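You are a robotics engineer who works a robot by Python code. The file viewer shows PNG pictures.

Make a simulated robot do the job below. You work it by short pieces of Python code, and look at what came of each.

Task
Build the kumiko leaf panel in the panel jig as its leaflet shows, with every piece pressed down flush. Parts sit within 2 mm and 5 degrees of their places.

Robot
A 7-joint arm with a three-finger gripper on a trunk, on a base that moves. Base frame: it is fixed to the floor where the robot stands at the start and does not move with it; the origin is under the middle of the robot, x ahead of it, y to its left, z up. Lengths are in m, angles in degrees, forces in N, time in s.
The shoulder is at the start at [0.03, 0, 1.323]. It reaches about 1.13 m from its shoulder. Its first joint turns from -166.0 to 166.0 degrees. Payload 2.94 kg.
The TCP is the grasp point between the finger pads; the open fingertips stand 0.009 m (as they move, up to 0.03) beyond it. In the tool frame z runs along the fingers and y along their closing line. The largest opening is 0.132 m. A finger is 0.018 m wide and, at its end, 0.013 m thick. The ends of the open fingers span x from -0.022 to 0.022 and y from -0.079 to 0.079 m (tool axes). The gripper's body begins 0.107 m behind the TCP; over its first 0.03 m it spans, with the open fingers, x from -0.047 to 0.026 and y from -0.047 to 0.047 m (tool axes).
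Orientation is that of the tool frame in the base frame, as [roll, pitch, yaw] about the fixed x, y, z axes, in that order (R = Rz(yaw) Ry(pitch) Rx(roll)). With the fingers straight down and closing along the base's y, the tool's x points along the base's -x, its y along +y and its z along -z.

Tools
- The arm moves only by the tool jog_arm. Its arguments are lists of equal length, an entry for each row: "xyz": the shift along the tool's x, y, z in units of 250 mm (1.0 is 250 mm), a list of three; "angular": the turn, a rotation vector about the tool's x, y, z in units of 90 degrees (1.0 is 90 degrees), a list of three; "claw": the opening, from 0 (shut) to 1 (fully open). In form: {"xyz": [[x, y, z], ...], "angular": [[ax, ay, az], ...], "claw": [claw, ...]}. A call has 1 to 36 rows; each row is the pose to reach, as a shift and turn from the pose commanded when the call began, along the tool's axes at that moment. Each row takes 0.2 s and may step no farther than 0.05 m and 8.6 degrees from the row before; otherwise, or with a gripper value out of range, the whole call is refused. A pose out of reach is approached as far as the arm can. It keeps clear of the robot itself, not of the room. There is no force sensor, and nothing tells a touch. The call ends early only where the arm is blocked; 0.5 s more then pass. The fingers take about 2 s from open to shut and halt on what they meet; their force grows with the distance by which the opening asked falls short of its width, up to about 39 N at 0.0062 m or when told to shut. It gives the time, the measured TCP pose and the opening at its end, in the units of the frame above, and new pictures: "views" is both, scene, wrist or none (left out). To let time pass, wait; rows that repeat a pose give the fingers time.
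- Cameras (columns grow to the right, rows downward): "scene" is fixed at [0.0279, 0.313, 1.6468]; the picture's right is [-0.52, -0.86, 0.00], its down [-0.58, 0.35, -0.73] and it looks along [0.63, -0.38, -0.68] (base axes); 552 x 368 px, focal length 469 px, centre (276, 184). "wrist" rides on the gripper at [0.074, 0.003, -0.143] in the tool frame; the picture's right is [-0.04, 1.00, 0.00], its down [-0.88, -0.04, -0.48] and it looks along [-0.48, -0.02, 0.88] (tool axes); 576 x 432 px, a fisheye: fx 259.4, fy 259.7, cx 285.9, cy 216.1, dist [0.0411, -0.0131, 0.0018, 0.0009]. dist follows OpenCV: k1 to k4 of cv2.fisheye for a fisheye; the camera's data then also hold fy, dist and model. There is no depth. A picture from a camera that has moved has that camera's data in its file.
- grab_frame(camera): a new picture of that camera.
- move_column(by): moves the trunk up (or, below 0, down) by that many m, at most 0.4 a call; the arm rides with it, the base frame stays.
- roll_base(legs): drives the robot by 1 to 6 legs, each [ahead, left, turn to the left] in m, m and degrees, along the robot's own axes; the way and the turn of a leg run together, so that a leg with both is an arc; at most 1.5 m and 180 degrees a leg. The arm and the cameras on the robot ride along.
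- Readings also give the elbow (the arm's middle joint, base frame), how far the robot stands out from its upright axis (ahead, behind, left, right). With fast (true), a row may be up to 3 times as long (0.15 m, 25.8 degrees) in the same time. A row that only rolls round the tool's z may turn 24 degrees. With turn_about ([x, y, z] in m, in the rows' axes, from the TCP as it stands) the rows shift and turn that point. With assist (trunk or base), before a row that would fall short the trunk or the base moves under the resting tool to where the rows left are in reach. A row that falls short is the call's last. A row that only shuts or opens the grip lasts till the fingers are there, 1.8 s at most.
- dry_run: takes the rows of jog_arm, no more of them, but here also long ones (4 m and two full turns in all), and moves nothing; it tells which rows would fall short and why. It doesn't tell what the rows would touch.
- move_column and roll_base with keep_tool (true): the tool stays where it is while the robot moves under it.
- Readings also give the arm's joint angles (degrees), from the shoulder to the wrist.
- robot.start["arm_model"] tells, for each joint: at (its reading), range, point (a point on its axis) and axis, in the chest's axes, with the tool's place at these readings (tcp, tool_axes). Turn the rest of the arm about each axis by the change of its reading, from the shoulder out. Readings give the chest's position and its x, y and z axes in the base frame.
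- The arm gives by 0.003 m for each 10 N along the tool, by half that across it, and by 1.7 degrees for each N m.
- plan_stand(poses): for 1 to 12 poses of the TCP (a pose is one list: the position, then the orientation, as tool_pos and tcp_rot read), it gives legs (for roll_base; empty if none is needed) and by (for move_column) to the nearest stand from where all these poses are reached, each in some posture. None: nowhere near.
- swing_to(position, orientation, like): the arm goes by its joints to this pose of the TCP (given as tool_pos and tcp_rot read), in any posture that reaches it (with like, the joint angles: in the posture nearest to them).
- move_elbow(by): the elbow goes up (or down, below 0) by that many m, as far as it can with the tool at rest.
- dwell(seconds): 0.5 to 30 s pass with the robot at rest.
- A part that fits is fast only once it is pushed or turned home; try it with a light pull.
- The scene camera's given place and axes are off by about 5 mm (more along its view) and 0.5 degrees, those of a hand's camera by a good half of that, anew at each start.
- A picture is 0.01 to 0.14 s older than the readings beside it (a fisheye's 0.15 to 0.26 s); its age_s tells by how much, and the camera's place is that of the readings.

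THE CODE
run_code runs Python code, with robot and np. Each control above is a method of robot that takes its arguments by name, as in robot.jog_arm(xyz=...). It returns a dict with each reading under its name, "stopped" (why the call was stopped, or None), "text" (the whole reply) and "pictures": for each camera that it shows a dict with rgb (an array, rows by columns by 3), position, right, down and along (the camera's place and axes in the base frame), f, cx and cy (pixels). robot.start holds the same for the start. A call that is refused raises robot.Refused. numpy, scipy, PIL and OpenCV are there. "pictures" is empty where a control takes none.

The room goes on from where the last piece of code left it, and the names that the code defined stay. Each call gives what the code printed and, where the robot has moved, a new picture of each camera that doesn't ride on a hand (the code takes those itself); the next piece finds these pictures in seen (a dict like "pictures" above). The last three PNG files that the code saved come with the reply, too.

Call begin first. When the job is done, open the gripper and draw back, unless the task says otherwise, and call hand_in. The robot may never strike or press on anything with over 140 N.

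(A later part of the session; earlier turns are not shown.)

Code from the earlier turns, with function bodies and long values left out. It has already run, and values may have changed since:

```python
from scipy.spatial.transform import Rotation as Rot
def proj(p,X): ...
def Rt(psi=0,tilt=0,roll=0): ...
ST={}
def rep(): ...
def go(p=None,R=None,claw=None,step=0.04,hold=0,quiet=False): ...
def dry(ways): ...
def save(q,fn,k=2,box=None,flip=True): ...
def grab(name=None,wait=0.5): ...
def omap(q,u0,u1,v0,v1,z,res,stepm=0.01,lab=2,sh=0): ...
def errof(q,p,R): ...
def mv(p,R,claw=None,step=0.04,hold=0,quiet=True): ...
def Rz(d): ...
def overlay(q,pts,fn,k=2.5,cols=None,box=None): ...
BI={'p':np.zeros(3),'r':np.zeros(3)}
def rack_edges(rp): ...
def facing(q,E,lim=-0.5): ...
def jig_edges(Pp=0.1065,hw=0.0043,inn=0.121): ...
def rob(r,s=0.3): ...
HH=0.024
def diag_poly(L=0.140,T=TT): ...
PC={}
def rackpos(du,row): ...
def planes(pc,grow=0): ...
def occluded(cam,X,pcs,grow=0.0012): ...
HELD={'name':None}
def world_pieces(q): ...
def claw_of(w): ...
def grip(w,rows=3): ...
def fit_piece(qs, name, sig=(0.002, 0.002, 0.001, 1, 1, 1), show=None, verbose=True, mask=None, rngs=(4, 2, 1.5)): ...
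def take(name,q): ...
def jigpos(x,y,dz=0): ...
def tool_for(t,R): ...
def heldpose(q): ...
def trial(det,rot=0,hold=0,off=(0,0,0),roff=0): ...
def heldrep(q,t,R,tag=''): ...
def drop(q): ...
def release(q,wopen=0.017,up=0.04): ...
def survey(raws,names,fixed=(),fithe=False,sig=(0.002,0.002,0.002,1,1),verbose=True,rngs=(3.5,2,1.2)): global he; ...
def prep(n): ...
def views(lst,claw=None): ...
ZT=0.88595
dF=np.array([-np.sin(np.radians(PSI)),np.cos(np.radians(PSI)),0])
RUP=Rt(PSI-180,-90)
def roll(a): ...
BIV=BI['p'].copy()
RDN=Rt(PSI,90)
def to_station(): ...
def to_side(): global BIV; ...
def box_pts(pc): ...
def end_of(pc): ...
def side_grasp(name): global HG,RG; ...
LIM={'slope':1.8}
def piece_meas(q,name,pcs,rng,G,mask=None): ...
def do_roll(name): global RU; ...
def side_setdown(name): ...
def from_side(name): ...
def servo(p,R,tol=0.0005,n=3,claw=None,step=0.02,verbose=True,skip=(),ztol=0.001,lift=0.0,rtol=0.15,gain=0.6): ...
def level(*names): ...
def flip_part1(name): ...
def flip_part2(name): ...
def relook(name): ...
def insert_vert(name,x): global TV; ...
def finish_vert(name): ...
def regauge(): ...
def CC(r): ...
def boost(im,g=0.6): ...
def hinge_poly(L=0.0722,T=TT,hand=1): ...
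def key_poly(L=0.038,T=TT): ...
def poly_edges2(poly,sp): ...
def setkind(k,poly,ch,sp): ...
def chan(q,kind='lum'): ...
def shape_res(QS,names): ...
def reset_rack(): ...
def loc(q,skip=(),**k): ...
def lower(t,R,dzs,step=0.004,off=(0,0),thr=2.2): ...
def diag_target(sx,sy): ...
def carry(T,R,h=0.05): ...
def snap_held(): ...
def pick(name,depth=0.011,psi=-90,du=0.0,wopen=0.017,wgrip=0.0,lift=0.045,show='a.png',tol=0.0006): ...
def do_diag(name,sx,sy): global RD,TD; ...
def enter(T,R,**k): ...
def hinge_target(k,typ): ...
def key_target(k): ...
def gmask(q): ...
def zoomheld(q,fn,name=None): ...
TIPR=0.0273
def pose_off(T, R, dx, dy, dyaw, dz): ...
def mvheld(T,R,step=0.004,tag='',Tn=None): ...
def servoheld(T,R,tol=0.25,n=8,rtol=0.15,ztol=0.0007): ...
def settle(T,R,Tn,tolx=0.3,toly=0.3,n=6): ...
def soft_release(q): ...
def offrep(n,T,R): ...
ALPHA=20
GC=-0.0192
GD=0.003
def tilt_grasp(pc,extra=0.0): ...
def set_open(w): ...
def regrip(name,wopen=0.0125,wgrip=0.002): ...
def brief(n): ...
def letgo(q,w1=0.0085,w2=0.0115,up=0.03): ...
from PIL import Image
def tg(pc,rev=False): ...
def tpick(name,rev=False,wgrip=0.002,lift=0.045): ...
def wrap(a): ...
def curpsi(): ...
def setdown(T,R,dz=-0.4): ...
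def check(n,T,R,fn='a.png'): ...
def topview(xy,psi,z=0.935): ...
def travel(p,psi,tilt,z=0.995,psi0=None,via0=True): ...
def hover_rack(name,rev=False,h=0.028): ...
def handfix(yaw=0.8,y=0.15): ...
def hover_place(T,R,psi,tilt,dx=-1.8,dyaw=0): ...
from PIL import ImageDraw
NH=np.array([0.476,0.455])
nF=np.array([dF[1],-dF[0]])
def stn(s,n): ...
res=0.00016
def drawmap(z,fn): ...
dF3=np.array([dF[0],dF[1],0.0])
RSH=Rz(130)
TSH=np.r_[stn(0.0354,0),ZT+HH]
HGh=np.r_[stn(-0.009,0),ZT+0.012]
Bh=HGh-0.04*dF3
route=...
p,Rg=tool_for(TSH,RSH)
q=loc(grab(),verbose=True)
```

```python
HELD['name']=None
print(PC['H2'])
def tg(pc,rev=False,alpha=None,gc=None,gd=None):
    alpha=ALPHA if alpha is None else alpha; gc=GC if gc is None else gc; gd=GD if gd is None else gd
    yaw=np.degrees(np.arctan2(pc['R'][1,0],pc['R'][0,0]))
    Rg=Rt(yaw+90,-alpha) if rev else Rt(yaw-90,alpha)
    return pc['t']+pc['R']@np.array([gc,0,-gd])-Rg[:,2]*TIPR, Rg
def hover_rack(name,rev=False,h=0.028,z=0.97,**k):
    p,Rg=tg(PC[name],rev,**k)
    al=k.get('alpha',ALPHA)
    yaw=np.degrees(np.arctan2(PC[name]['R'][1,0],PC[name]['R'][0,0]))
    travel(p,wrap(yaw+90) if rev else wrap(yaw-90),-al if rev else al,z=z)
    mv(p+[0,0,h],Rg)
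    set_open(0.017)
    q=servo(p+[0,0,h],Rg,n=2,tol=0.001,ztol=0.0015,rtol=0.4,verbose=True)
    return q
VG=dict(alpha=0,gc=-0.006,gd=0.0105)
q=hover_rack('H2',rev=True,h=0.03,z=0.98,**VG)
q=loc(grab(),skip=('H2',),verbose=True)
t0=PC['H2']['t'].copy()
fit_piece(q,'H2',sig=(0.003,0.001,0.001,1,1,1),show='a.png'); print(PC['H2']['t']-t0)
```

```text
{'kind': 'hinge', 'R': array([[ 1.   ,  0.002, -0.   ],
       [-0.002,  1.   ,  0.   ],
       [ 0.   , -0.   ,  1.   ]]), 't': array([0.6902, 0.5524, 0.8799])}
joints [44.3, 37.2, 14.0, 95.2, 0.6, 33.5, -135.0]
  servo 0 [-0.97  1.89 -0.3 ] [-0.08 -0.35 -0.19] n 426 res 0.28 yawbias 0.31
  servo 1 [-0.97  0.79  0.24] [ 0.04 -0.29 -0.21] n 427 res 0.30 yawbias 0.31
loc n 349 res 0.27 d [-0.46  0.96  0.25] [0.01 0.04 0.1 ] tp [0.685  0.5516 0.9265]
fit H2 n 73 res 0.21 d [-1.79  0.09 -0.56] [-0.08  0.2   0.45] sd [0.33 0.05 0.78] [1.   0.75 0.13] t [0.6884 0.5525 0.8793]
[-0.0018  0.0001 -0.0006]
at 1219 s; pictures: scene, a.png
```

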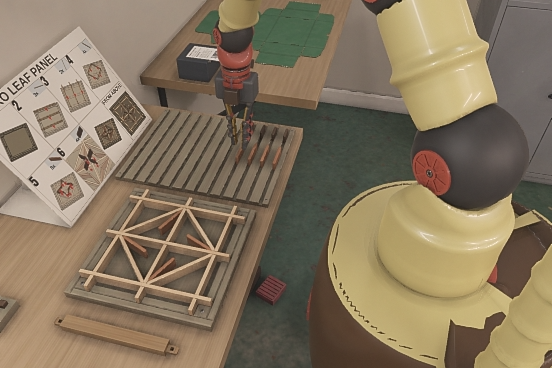

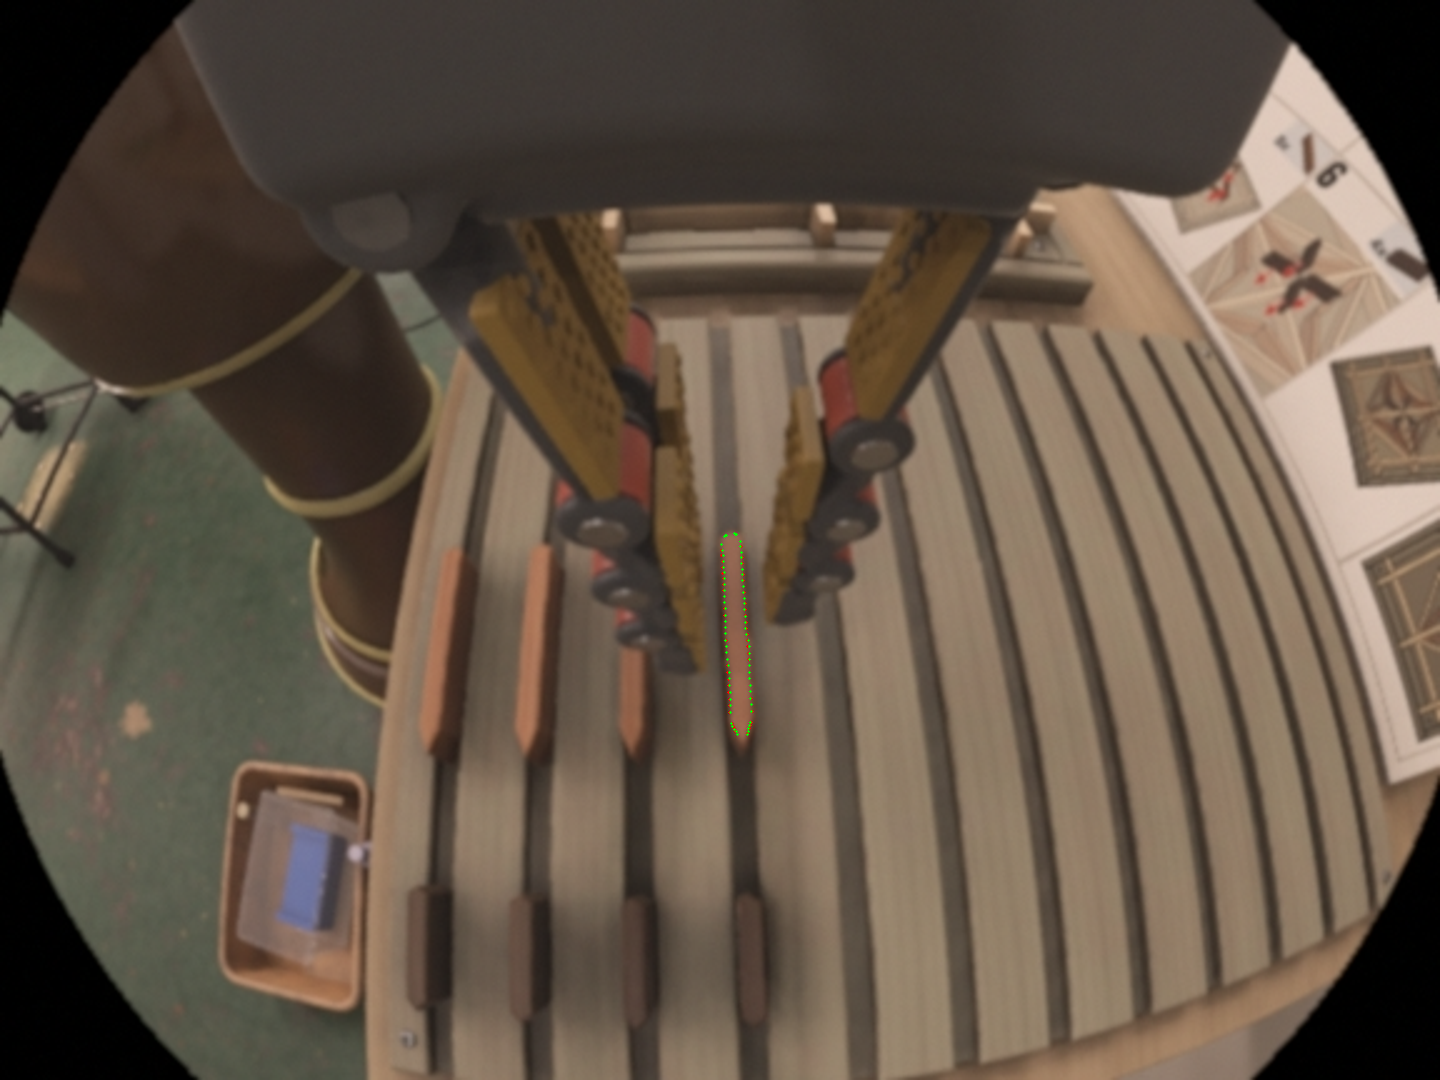

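```python
def lev(n,z):
    PC[n]['t'][2]=z; PC[n]['R']=Rz(np.degrees(np.arctan2(PC[n]['R'][1,0],PC[n]['R'][0,0])))
lev('H2',0.8799)
def tpick(name,rev=False,wgrip=0.002,lift=0.045,**k):
    p,Rg=tg(PC[name],rev,**k)
    h=0.004+k.get('gd',GD)+(0.004 if k.get('alpha',ALPHA) else 0)
    q=servo(p+[0,0,h],Rg,tol=0.0005,n=4,rtol=0.3,verbose=False,step=0.008)
    print('above',errof(q,p+[0,0,h],Rg),q['w'])
    q=servo(p+[0,0,0.0],Rg,tol=0.0006,n=3,ztol=0.0007,rtol=0.4,verbose=False,step=0.004)
    print('at',errof(q,p,Rg),'n',q['n'])
    zoomheld(q,'a.png',name)
    qa=q
    grip(wgrip)
    q1=loc(grab(wait=0.8),skip=(name,))
    print('closed',errof(q1,p,Rg),'n',q1['n'],'w',q1['w'])
    take(name,qa); snap_held(); print('HELD pre',HELD['t'])
    h0=HELD['t'].copy()
    take(name,q1); snap_held(); print('HELD post',HELD['t'])
    HELD['t']=(HELD['t']+h0)/2
    go(ST['p']+[0,0,0.012],ST['R'],step=0.003,quiet=True)
    w1=ST['r']['gripper_width']
    if w1<0.0055:
        HELD['name']=None; raise RuntimeError('slipped at lift, w %.4f'%w1)
    go(ST['p']+[0,0,lift-0.012],ST['R'],step=0.012,quiet=True)
    q=loc(grab()); print('w',w1,q['w'])
    zoomheld(q,'b.png')
    if q['w']<0.0055:
        HELD['name']=None; raise RuntimeError('slipped')
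    return q
q=tpick('H2',rev=True,wgrip=0.0,**VG)
```

```text
above (array([0.0004, 0.0004, 0.0001]), array([ 0.0166, -0.2401,  0.2363])) 0.0166
at (array([-0.0003,  0.0001,  0.0003]), array([ 0.0058, -0.2646,  0.2039])) n 432
closed (array([-0.0006,  0.0003,  0.0002]), array([ 0.0456, -0.4097, -0.2806])) n 355 w 0.0068
HELD pre [0.0058 0.0002 0.0165]
HELD post [0.0055 0.0002 0.0166]
w 0.0068 0.0068
at 1233 s; pictures: scene, a.png, b.png
```

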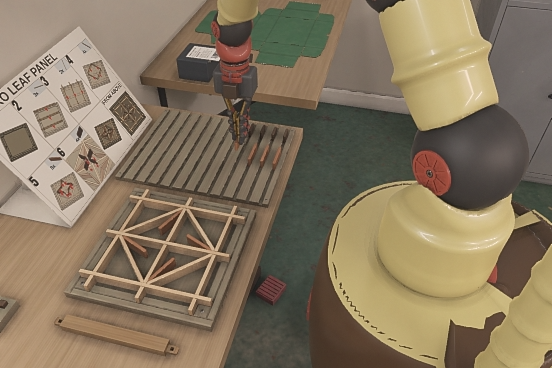

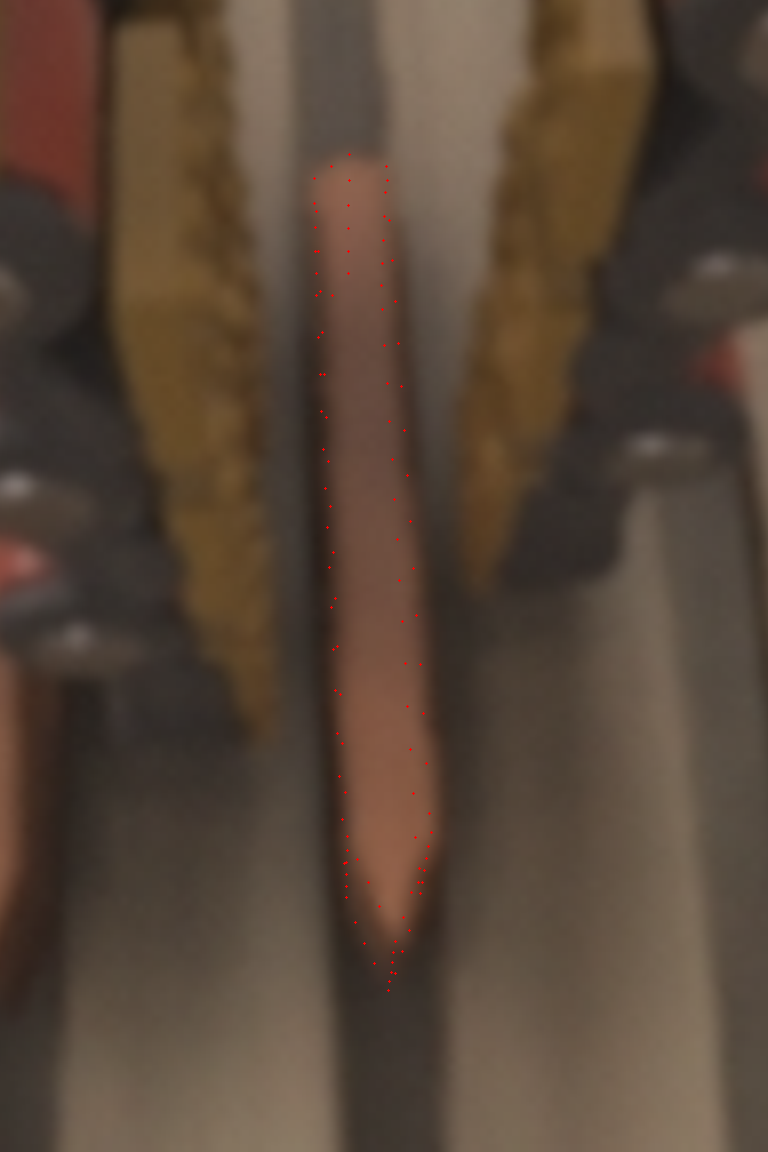

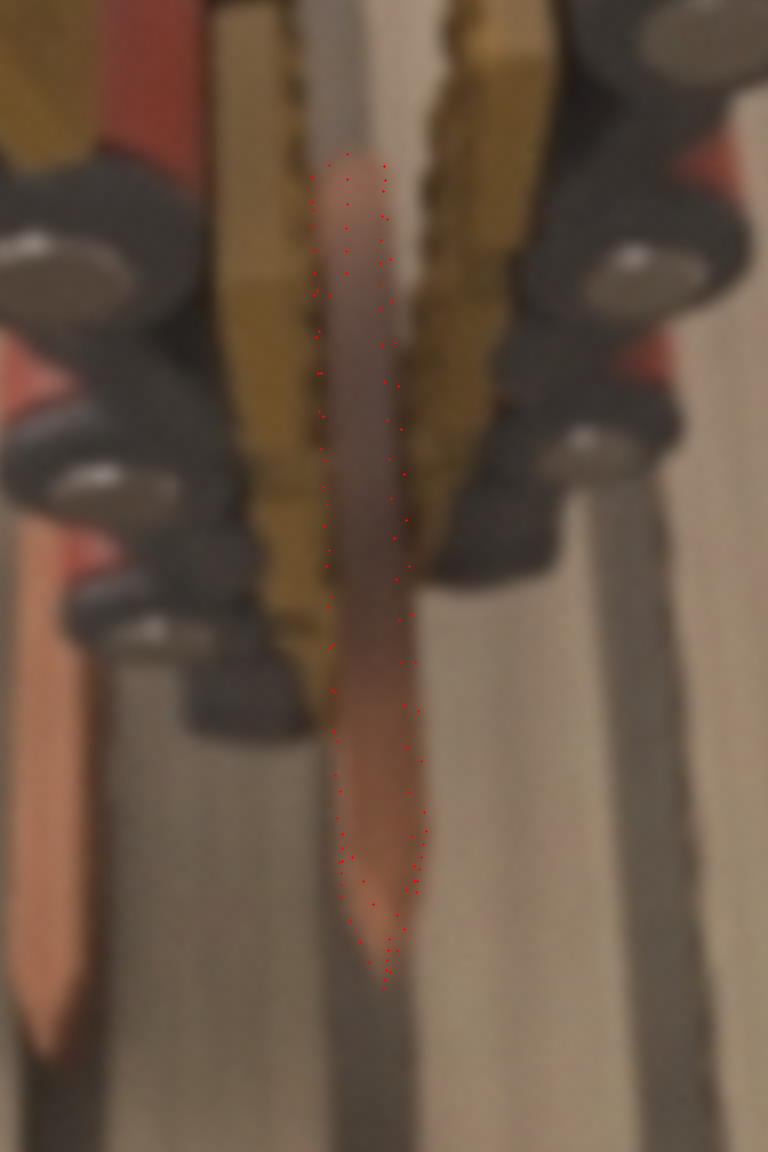

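```python
p,Rg=tool_for(TSH,RSH)
travel(p,-140,0,z=0.98)
q=servoheld(TSH+[0,0,0.006],RSH,tol=0.6,n=3,rtol=0.3,ztol=0.001)
q=loc(grab(),verbose=True); heldrep(q,TSH,RSH); rep(); save(q,'c.png',2)
```

```text
joints [28.2, 16.3, 27.2, 119.9, 0.4, 16.5, 111.2]
loc n 333 res 0.36 d [ 0.16  0.26 -0.75] [-0.04 -0.02  0.  ] tp [0.4563 0.4778 0.933 ]
 piece off mm [0.3  0.19 6.5 ] deg [-0.15 -0.07  0.19] w 0.0068 res 0.36
t 1248.1 p [0.4568 0.4773 0.9331] err mm [ 2.2 -1.7  1.9] rot err [ 0.21 -0.08 -0.11] w 0.0068 q [27.9, 21.5, 30.3, 117.1, -1.3, 10.8, 113.2]
at 1248 s; pictures: scene, c.png
```

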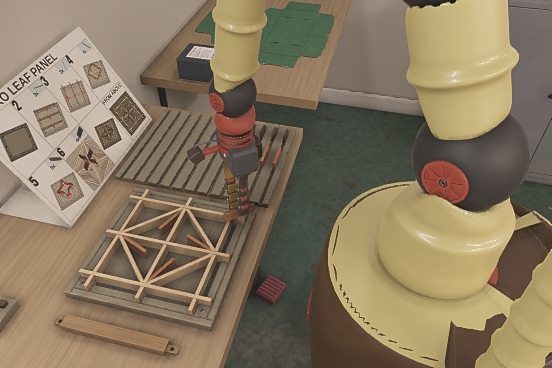

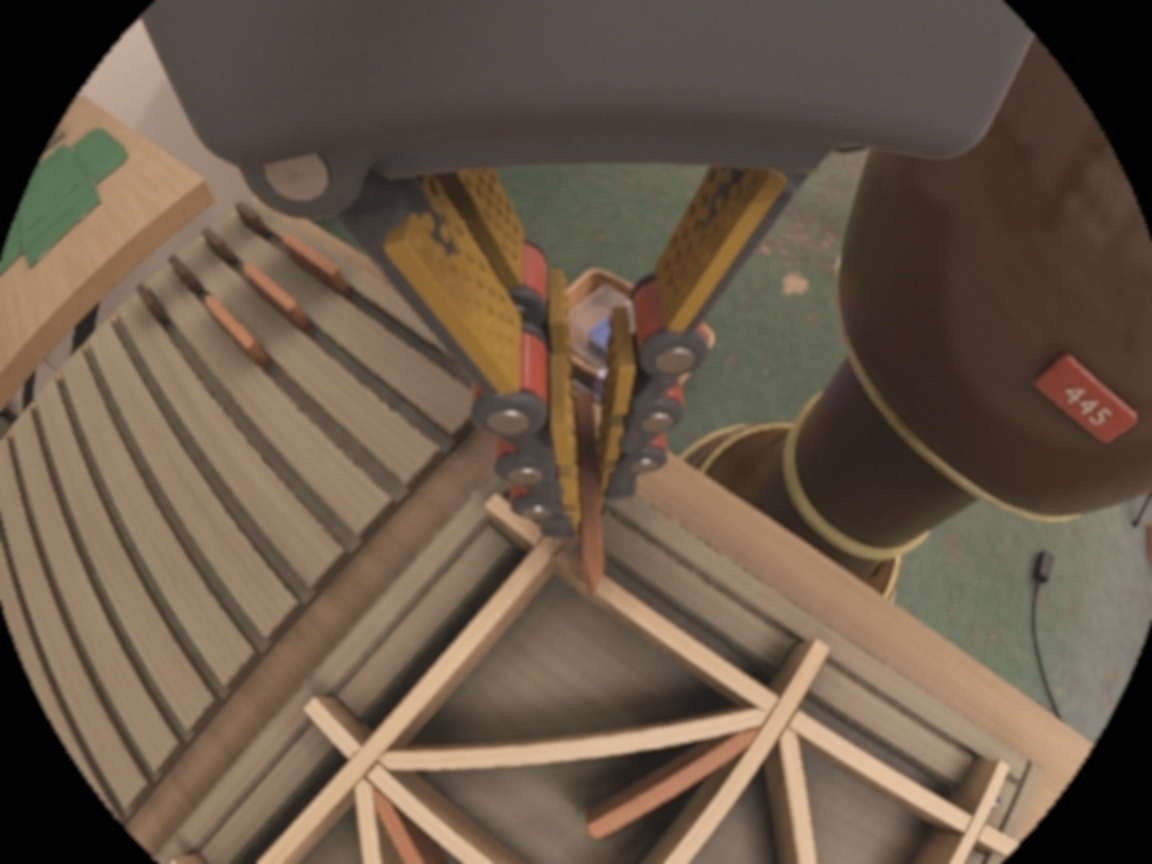

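```python
def stand_down(T,R):
    r=lower(T,R,[2.0])
    q=setdown(T,R,dz=-0.6)
    e=(heldpose(q)[0][2]-T[2])*1000
    n=HELD['name']
    drop(q); PC[n]['loose']=True; lev(n,ZT+HH)
    grip(0.0085); q=loc(grab(wait=0.6)); print('w',q['w'])
    set_open(0.017)
    go(ST['p']+[0,0,0.012],ST['R'],step=0.004,quiet=True)
    go(ST['p']+[0,0,0.018],ST['R'],step=0.02,quiet=True)
    q=loc(grab(),verbose=True)
    fit_piece(q,n,sig=(0.002,0.002,0.0002,0.1,0.1,1),show='a.png')
    offrep(n,T,R)
    return q
q=stand_down(TSH,RSH)
```

```text
dz 2 piece off mm [0.84 0.35 2.17] deg [-0.16 -0.05  0.18] w 0.0068 res 0.37
down piece off mm [ 0.71  0.37 -0.42] deg [-0.12 -0.04  0.2 ] w 0.0068 res 0.37
w 0.0077
loc n 370 res 0.33 d [-0.16  1.22 -0.57] [-0.02 -0.01  0.02] tp [0.4562 0.4784 0.9556]
fit H2 n 46 res 0.23 d [-0.21  0.99 -0.  ] [-0.    0.   -0.52] sd [0.27 0.07 0.2 ] [0.1  0.1  0.22] t [0.4519 0.4816 0.9099]
   H2 off mm [ 0.5   1.36 -0.  ] deg [-0.    0.   -0.32]
at 1255 s; pictures: scene, a.png
```

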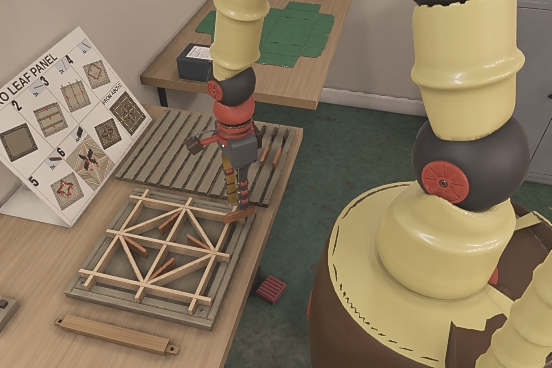

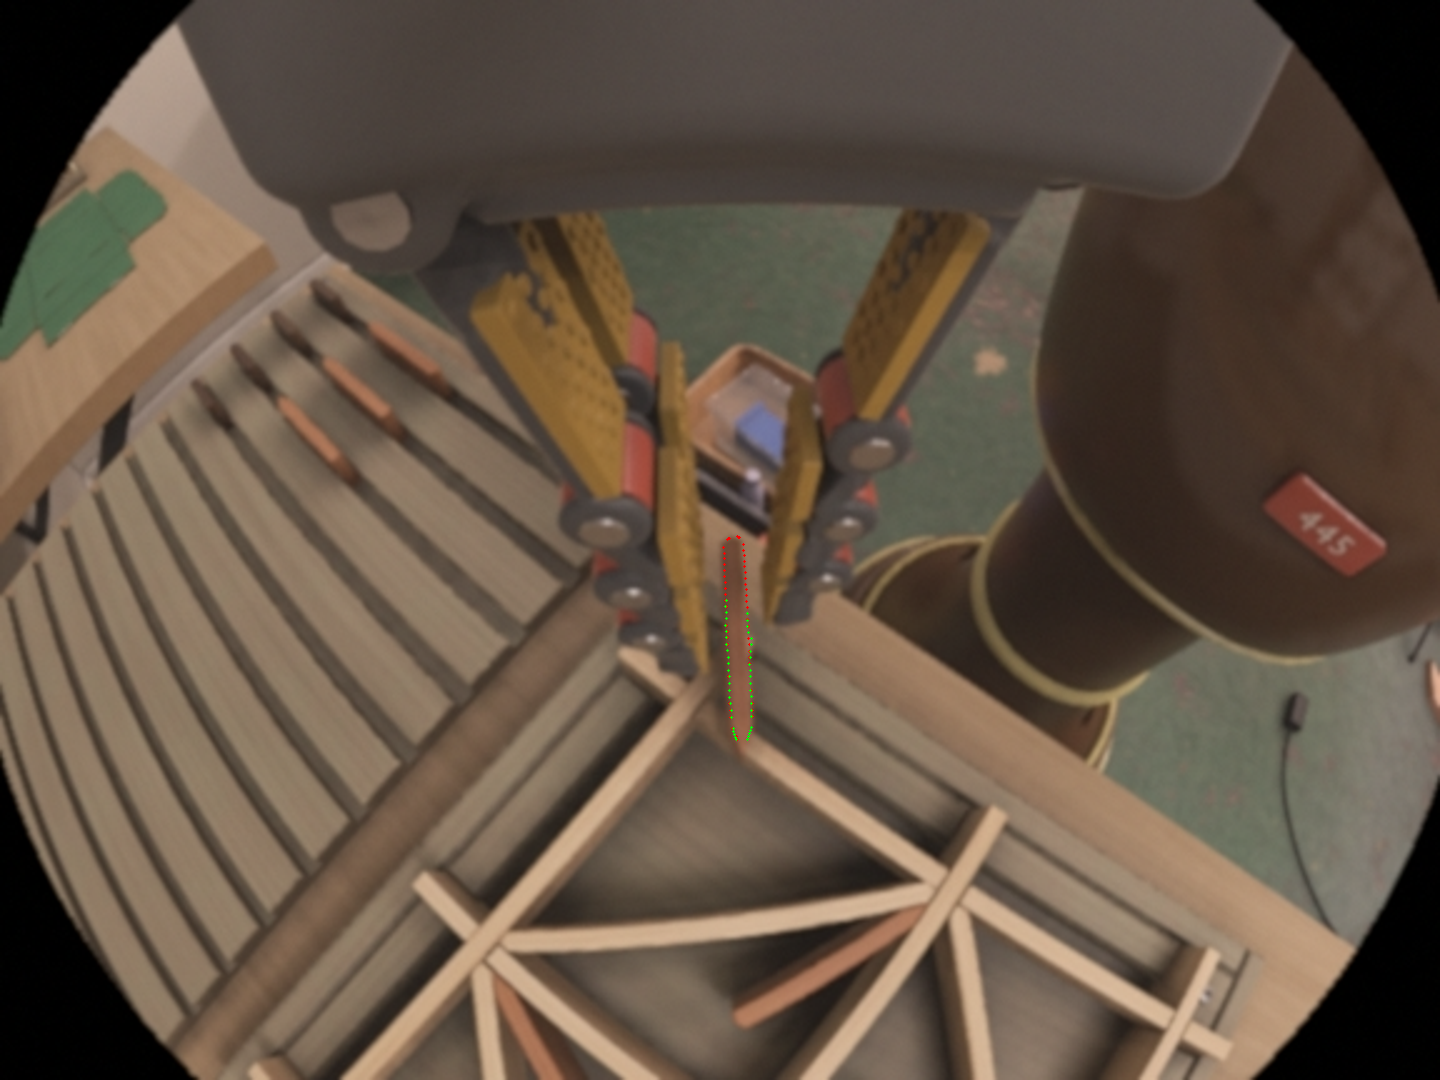

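```python
def side_pose(name):
    pc=PC[name]; yaw=np.degrees(np.arctan2(pc['R'][1,0],pc['R'][0,0]))
    p=pc['t']+pc['R']@np.array([-0.0354-0.009,0,0]); p[2]=ZT+0.012
    return p,Rt(yaw-90,90),pc['R'][:,0].copy()
def h_to_side(name):
    global BIV,HG,RG,DG
    HG,RG,DG=side_pose(name)
    travel([0.47,0.47],40,0,z=1.0)
    BIV=BI['p'].copy(); BI['p']=np.array([-0.001,0.0005,-0.002])
    Bq=HG-0.04*DG
    mv(Bq+[0,0,0.1],Rt(40,30),claw=claw_of(0.024))
    mv(Bq+[0,0,0.1],Rt(40,60))
    mv(Bq+[0,0,0.08],RG); rep()
    mv(Bq+[0,0,0.02],RG)
    mv(Bq,RG,step=0.01); rep()
    q=grab()
    print('err',errof(q,Bq,RG))
    overlay(q,[proj(q,box_pts(PC[name])),proj(q,box_pts(PC['S1'])),proj(q,box_pts(PC['S4']))],'b.png',k=5,box=(450,400,1050,850))
    return q
q=h_to_side('H2')
```

```text
joints [30.3, 12.7, 28.7, 119.1, 0.1, 19.6, -70.7]
t 1267.1 p [0.5058 0.4163 0.9787] err mm [ 1.  -0.9  2.7] rot err [0.   0.   0.01] w 0.0226 q [77.4, 28.3, 63.5, 81.0, 62.7, 93.2, -173.8]
t 1268.7 p [0.5059 0.4165 0.8982] err mm [ 1.1 -0.7  2.2] rot err [-0.1   0.03 -0.09] w 0.0226 q [77.5, 35.9, 73.6, 63.4, 62.7, 93.2, -173.9]
err (array([ 0.001 ,  0.0011, -0.0014]), array([ 0.1874,  0.074 , -0.1808]))
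at 1269 s; pictures: scene, b.png
```

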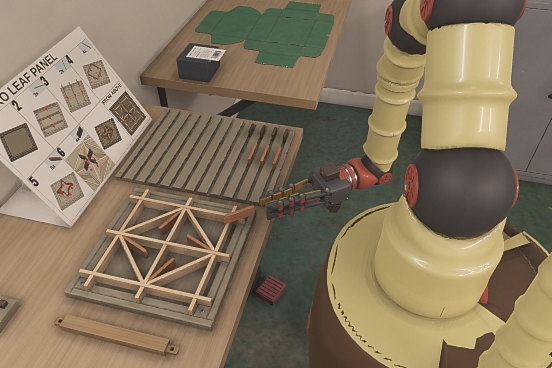

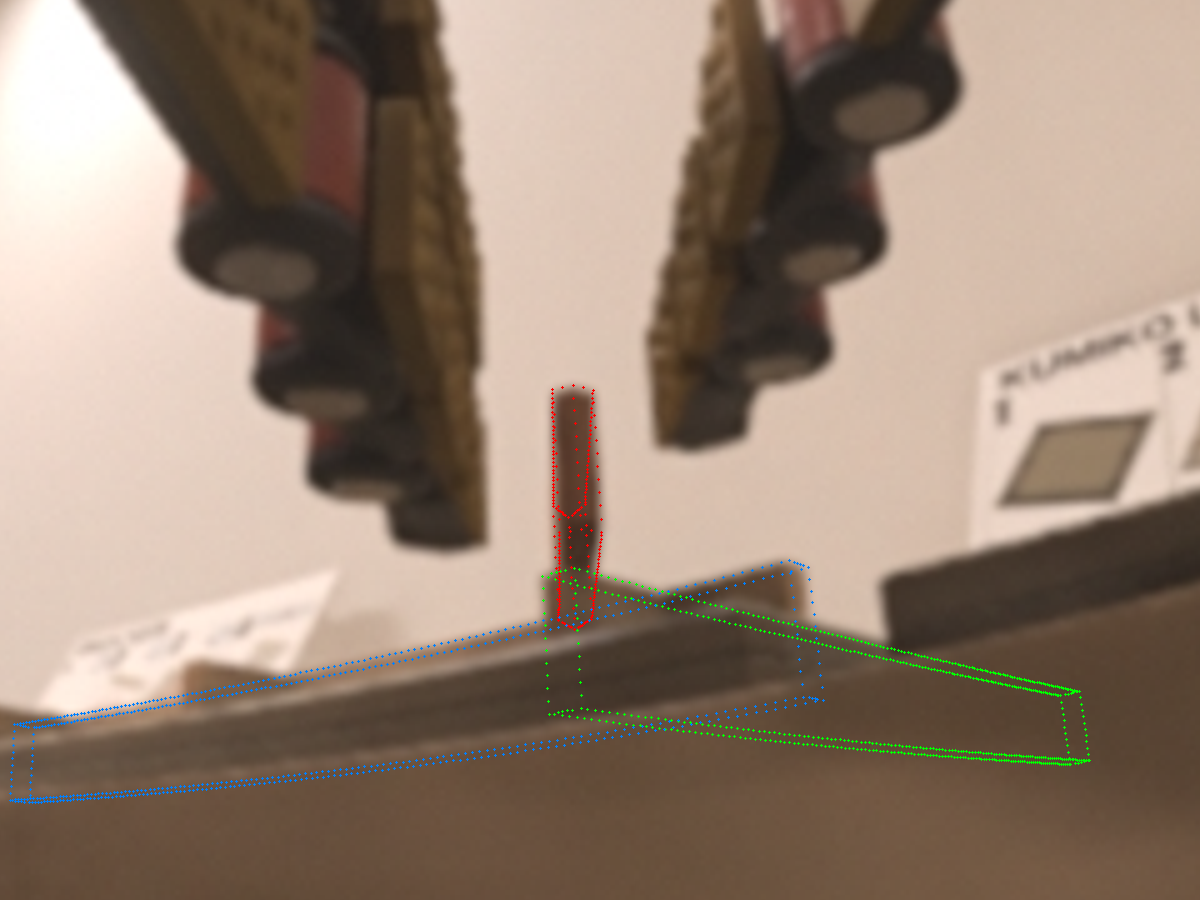

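```python
mv(HG-0.012*DG,RG,step=0.012); q=grab(); print('err',errof(q,HG-0.012*DG,RG))
mv(HG,RG,step=0.004); q=grab(); print('err',errof(q,HG,RG), q['tp'],HG); rep()
overlay(q,[proj(q,box_pts(PC['H2'])),proj(q,box_pts(PC['S1'])),proj(q,box_pts(PC['S4']))],'b.png',k=5,box=(450,400,1050,850))
```

```text
err (array([ 0.0001,  0.001 , -0.0006]), array([ 0.0904,  0.0569, -0.1834]))
err (array([ 0.0006, -0.0009, -0.0009]), array([ 0.1443,  0.0651, -0.1529])) [0.4797 0.4483 0.8988] [0.4802 0.4475 0.898 ]
t 1272.2 p [0.48   0.4469 0.8982] err mm [ 0.8 -1.1  2.2] rot err [-0.18 -0.09 -0.09] w 0.0226 q [72.5, 32.7, 78.6, 61.8, 67.8, 92.4, -173.8]
at 1272 s; pictures: scene, b.png
```

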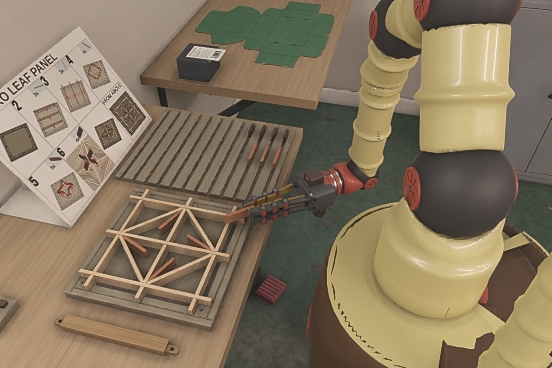

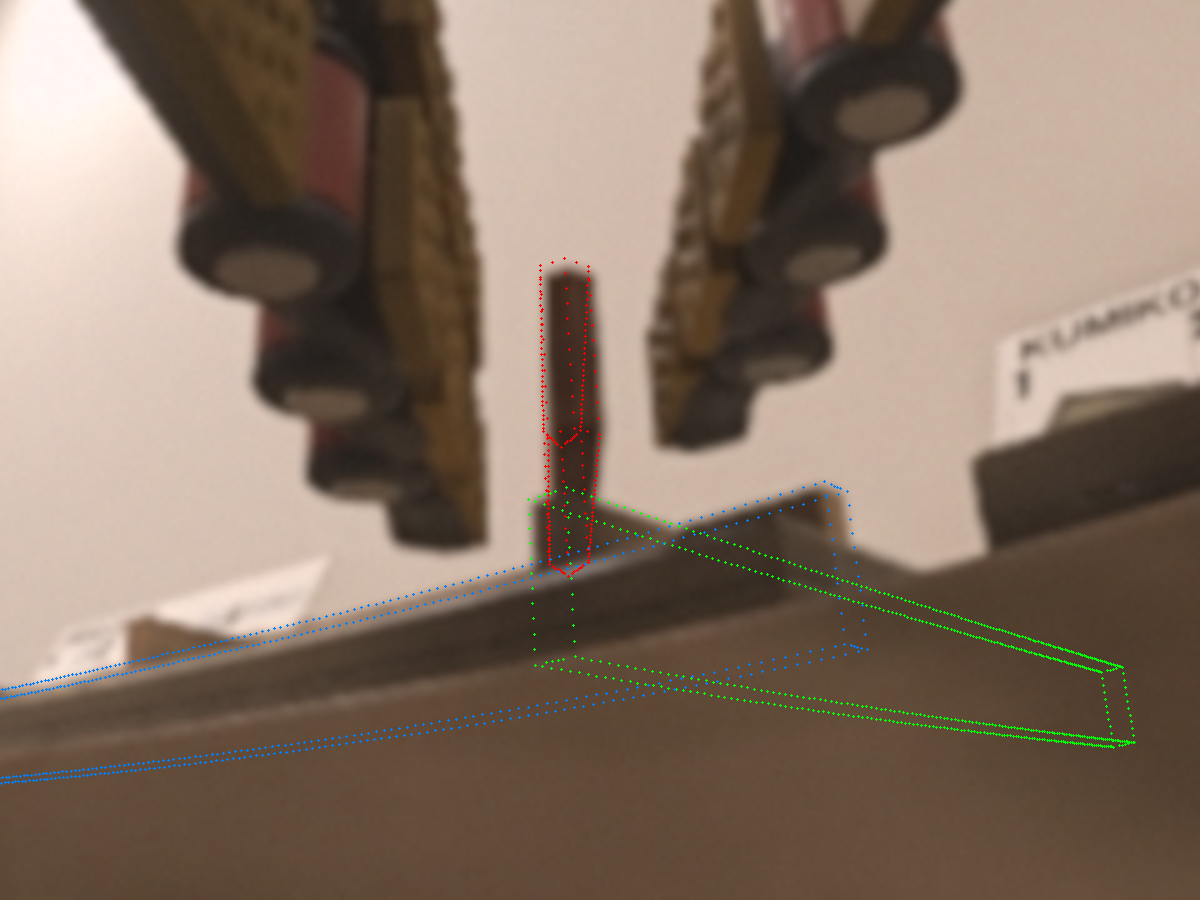

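```python
def h_flip(name):
    global RU
    grip(0.013,2); grip(-0.001,4)
    q=grab(wait=0.7); print('w',q['w'])
    if not 0.0055<q['w']<0.008: raise RuntimeError('bad grip')
    # in-hand pose: nominal geometry
    HELD['name']=name
    HELD['R']=RG.T@PC[name]['R']; HELD['t']=RG.T@(PC[name]['t']-HG); HELD['t'][1]=0.0002
    print(HELD)
    mv(HG+[0,0,0.01],RG,step=0.004)
    mv(HG+[0,0,0.05],RG,step=0.015)
    q=grab(); print('w',q['w'])
    if not 0.0055<q['w']<0.008: raise RuntimeError('lost')
    overlay(q,[proj(q,box_pts(world_pieces(q)[name]))],'a.png',k=5,box=(450,400,1050,850))
    RU=RG@Rz(180)
    mv(HG+[0,0,0.05],RG@Rz(90)); mv(HG+[0,0,0.05],RU); rep()
    HELD['t']=HELD['t']+HELD['R']@np.array([0,0,-HH])
    HELD['R']=HELD['R']@Rot.from_euler('x',180,degrees=True).as_matrix()
    PC[name]['kind']='hingeM'
    mv(HG+[0,0,0.008],RU,step=0.012)
    LIM['slope']=6
    q=loc(grab(),verbose=True); LIM['slope']=1.8
    heldrep(q,TSH,RSH)
    overlay(q,[proj(q,box_pts(world_pieces(q)[name])),proj(q,box_pts(PC['S1'])),proj(q,box_pts(PC['S4']))],'b.png',k=5,box=(450,400,1050,850))
    return q
q=h_flip('H2')
```

```text
w 0.0067
{'name': 'H2', 'R': array([[ 0.,  0., -1.],
       [-0.,  1.,  0.],
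       [ 1., -0.,  0.]]), 't': array([-0.012 ,  0.0002,  0.0444])}
w 0.0067
t 1284.6 p [0.4808 0.447  0.9471] err mm [ 1.6 -0.9  1.1] rot err [ 0.01  0.1  -0.29] w 0.0067 q [72.5, 40.2, 51.0, 89.8, 67.9, 89.8, -0.9]
loc n 330 res 0.21 d [-0.47 -0.39 -1.04] [-0.03 -0.04  0.03] tp [0.4801 0.4483 0.9063]
 piece off mm [1.25 0.57 8.48] deg [ 0.15 -0.11 -0.48] w 0.0067 res 0.21
at 1286 s; pictures: scene, a.png, b.png
```

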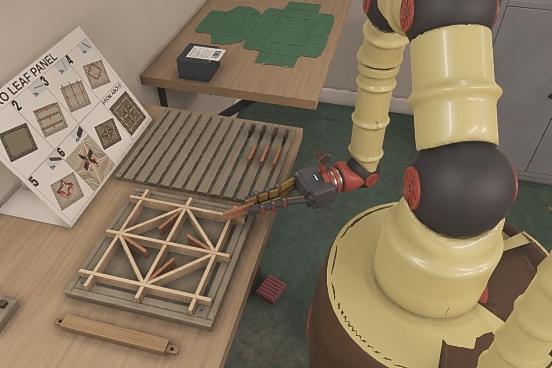

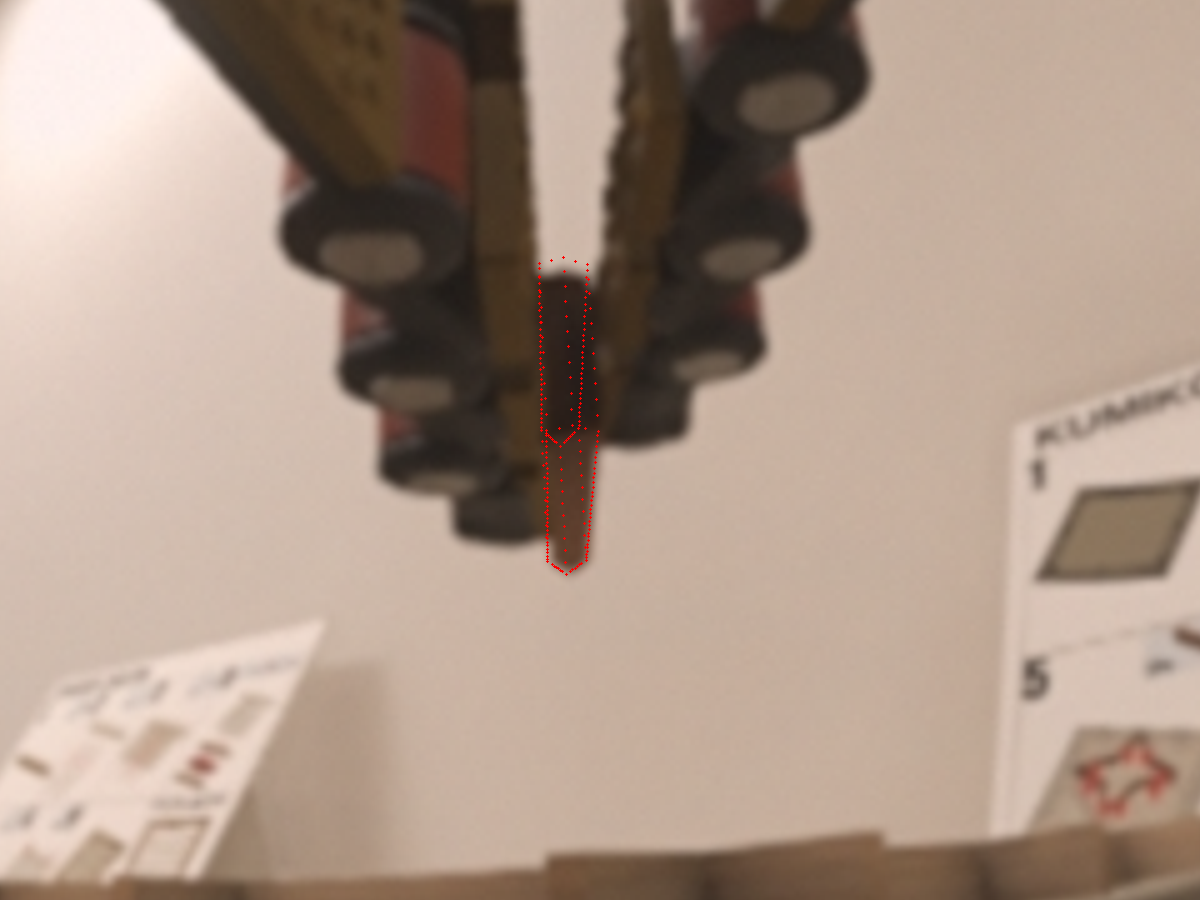

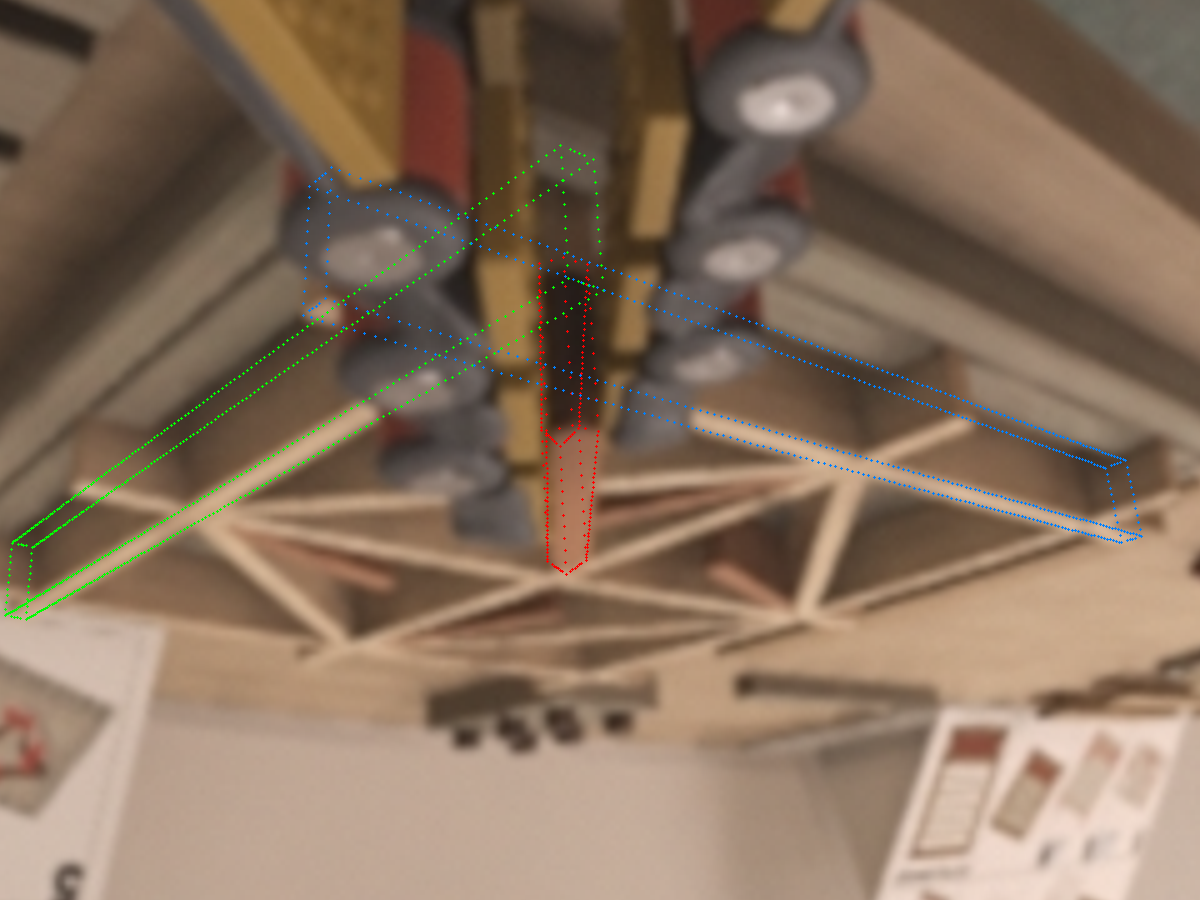

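```python
def sloc():
    LIM['slope']=6
    try: return loc(grab())
    finally: LIM['slope']=1.8
def h_lower(dzs=(0.003,0.0005,-0.001,-0.002)):
    for dz in dzs:
        mv(HG+[0,0,dz],RU,step=0.003)
        q=sloc(); e,er=heldrep(q,TSH,RSH,'cmd %.1f'%(dz*1000))
    return q
q=h_lower((0.003,0.0005,-0.001))
```

```text
cmd 3.0 piece off mm [1.8  1.09 3.08] deg [ 0.16 -0.08 -0.47] w 0.0067 res 0.23
cmd 0.5 piece off mm [1.31 1.13 0.6 ] deg [ 0.16 -0.06 -0.51] w 0.0067 res 0.22
cmd -1.0 piece off mm [ 1.74  0.38 -1.03] deg [ 0.15 -0.08 -0.4 ] w 0.0067 res 0.23
at 1290 s; pictures: scene
```

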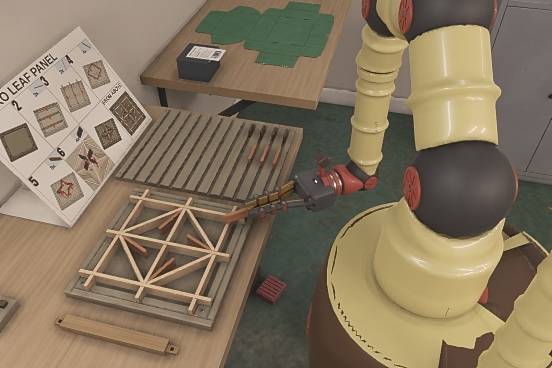

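```python
q=h_lower((-0.002,))
overlay(q,[proj(q,box_pts(world_pieces(q)['H2']))],'b.png',k=8,box=(620,440,860,760))
```

```text
cmd -2.0 piece off mm [ 0.99  0.74 -1.3 ] deg [ 0.12 -0.21 -0.51] w 0.0067 res 0.23
at 1290 s; pictures: scene, b.png
```

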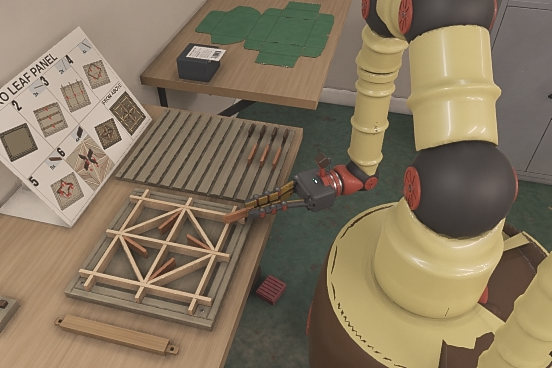

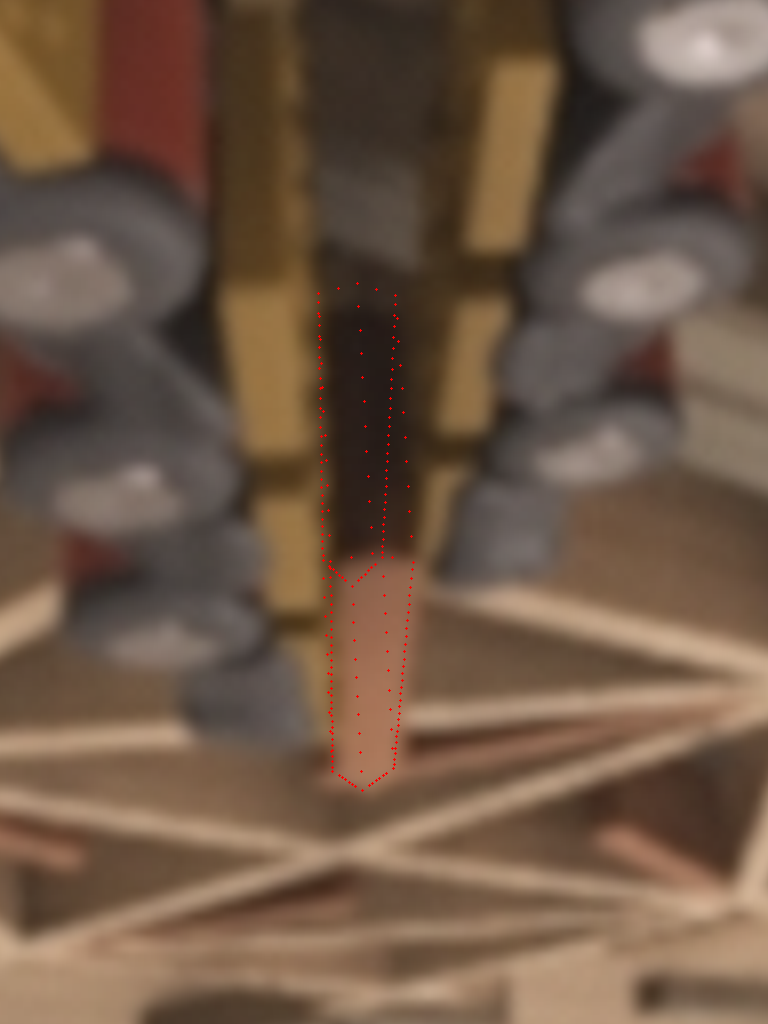

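```python
def h_release_back(name,q):
    drop(q); PC[name]['loose']=True; lev(name,ZT+HH)
    grip(0.008,1); robot.dwell(seconds=0.5)
    grip(0.014,1); robot.dwell(seconds=0.5)
    grip(0.024,2)
    q=sloc(); print('w',q['w'])
    overlay(q,[proj(q,box_pts(PC[name]))],'b.png',k=5,box=(450,400,1050,850))
    mv(HG-0.012*DG+[0,0,-0.001],RU,step=0.006)
    mv(HG-0.045*DG,RU,step=0.012)
    Bq=HG-0.045*DG
    mv(Bq+[0,0,0.08],RU)
    mv(Bq+[0,0,0.1],Rt(-140,-60)); mv(Bq+[0,0,0.1],Rt(-140,-30))
    BI['p']=BIV.copy()
    mv([0.465,0.47,0.995],Rt(-140,0),claw=claw_of(0.017))
    mv([0.458,0.477,0.96],Rt(-140,0))
    set_open(0.017)
    q=loc(grab(),verbose=True)
    fit_piece(q,name,sig=(0.002,0.002,0.0002,0.1,0.1,1),show='a.png')
    offrep(name,TSH,RSH); rep()
    return q
q=h_release_back('H2',q)
```

```text
w 0.0229
loc n 370 res 0.31 d [-0.24  0.13 -0.1 ] [-0.03  0.01  0.03] tp [0.4577 0.4773 0.9603]
fit H2 n 56 res 0.29 d [ 0.58  1.25 -0.02] [-0.   -0.   -0.66] sd [0.3  0.06 0.2 ] [0.1 0.1 0.2] t [0.4507 0.4821 0.9099]
   H2 off mm [ 1.58  1.99 -0.02] deg [-0.   -0.   -1.17]
t 1304.0 p [0.4582 0.4789 0.9605] err mm [2.3 0.6 1.8] rot err [-0.06  0.08 -0.31] w 0.0162 q [28.3, 11.8, 27.6, 119.9, 0.1, 20.6, 111.5]
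at 1304 s; pictures: scene, b.png, a.png
```

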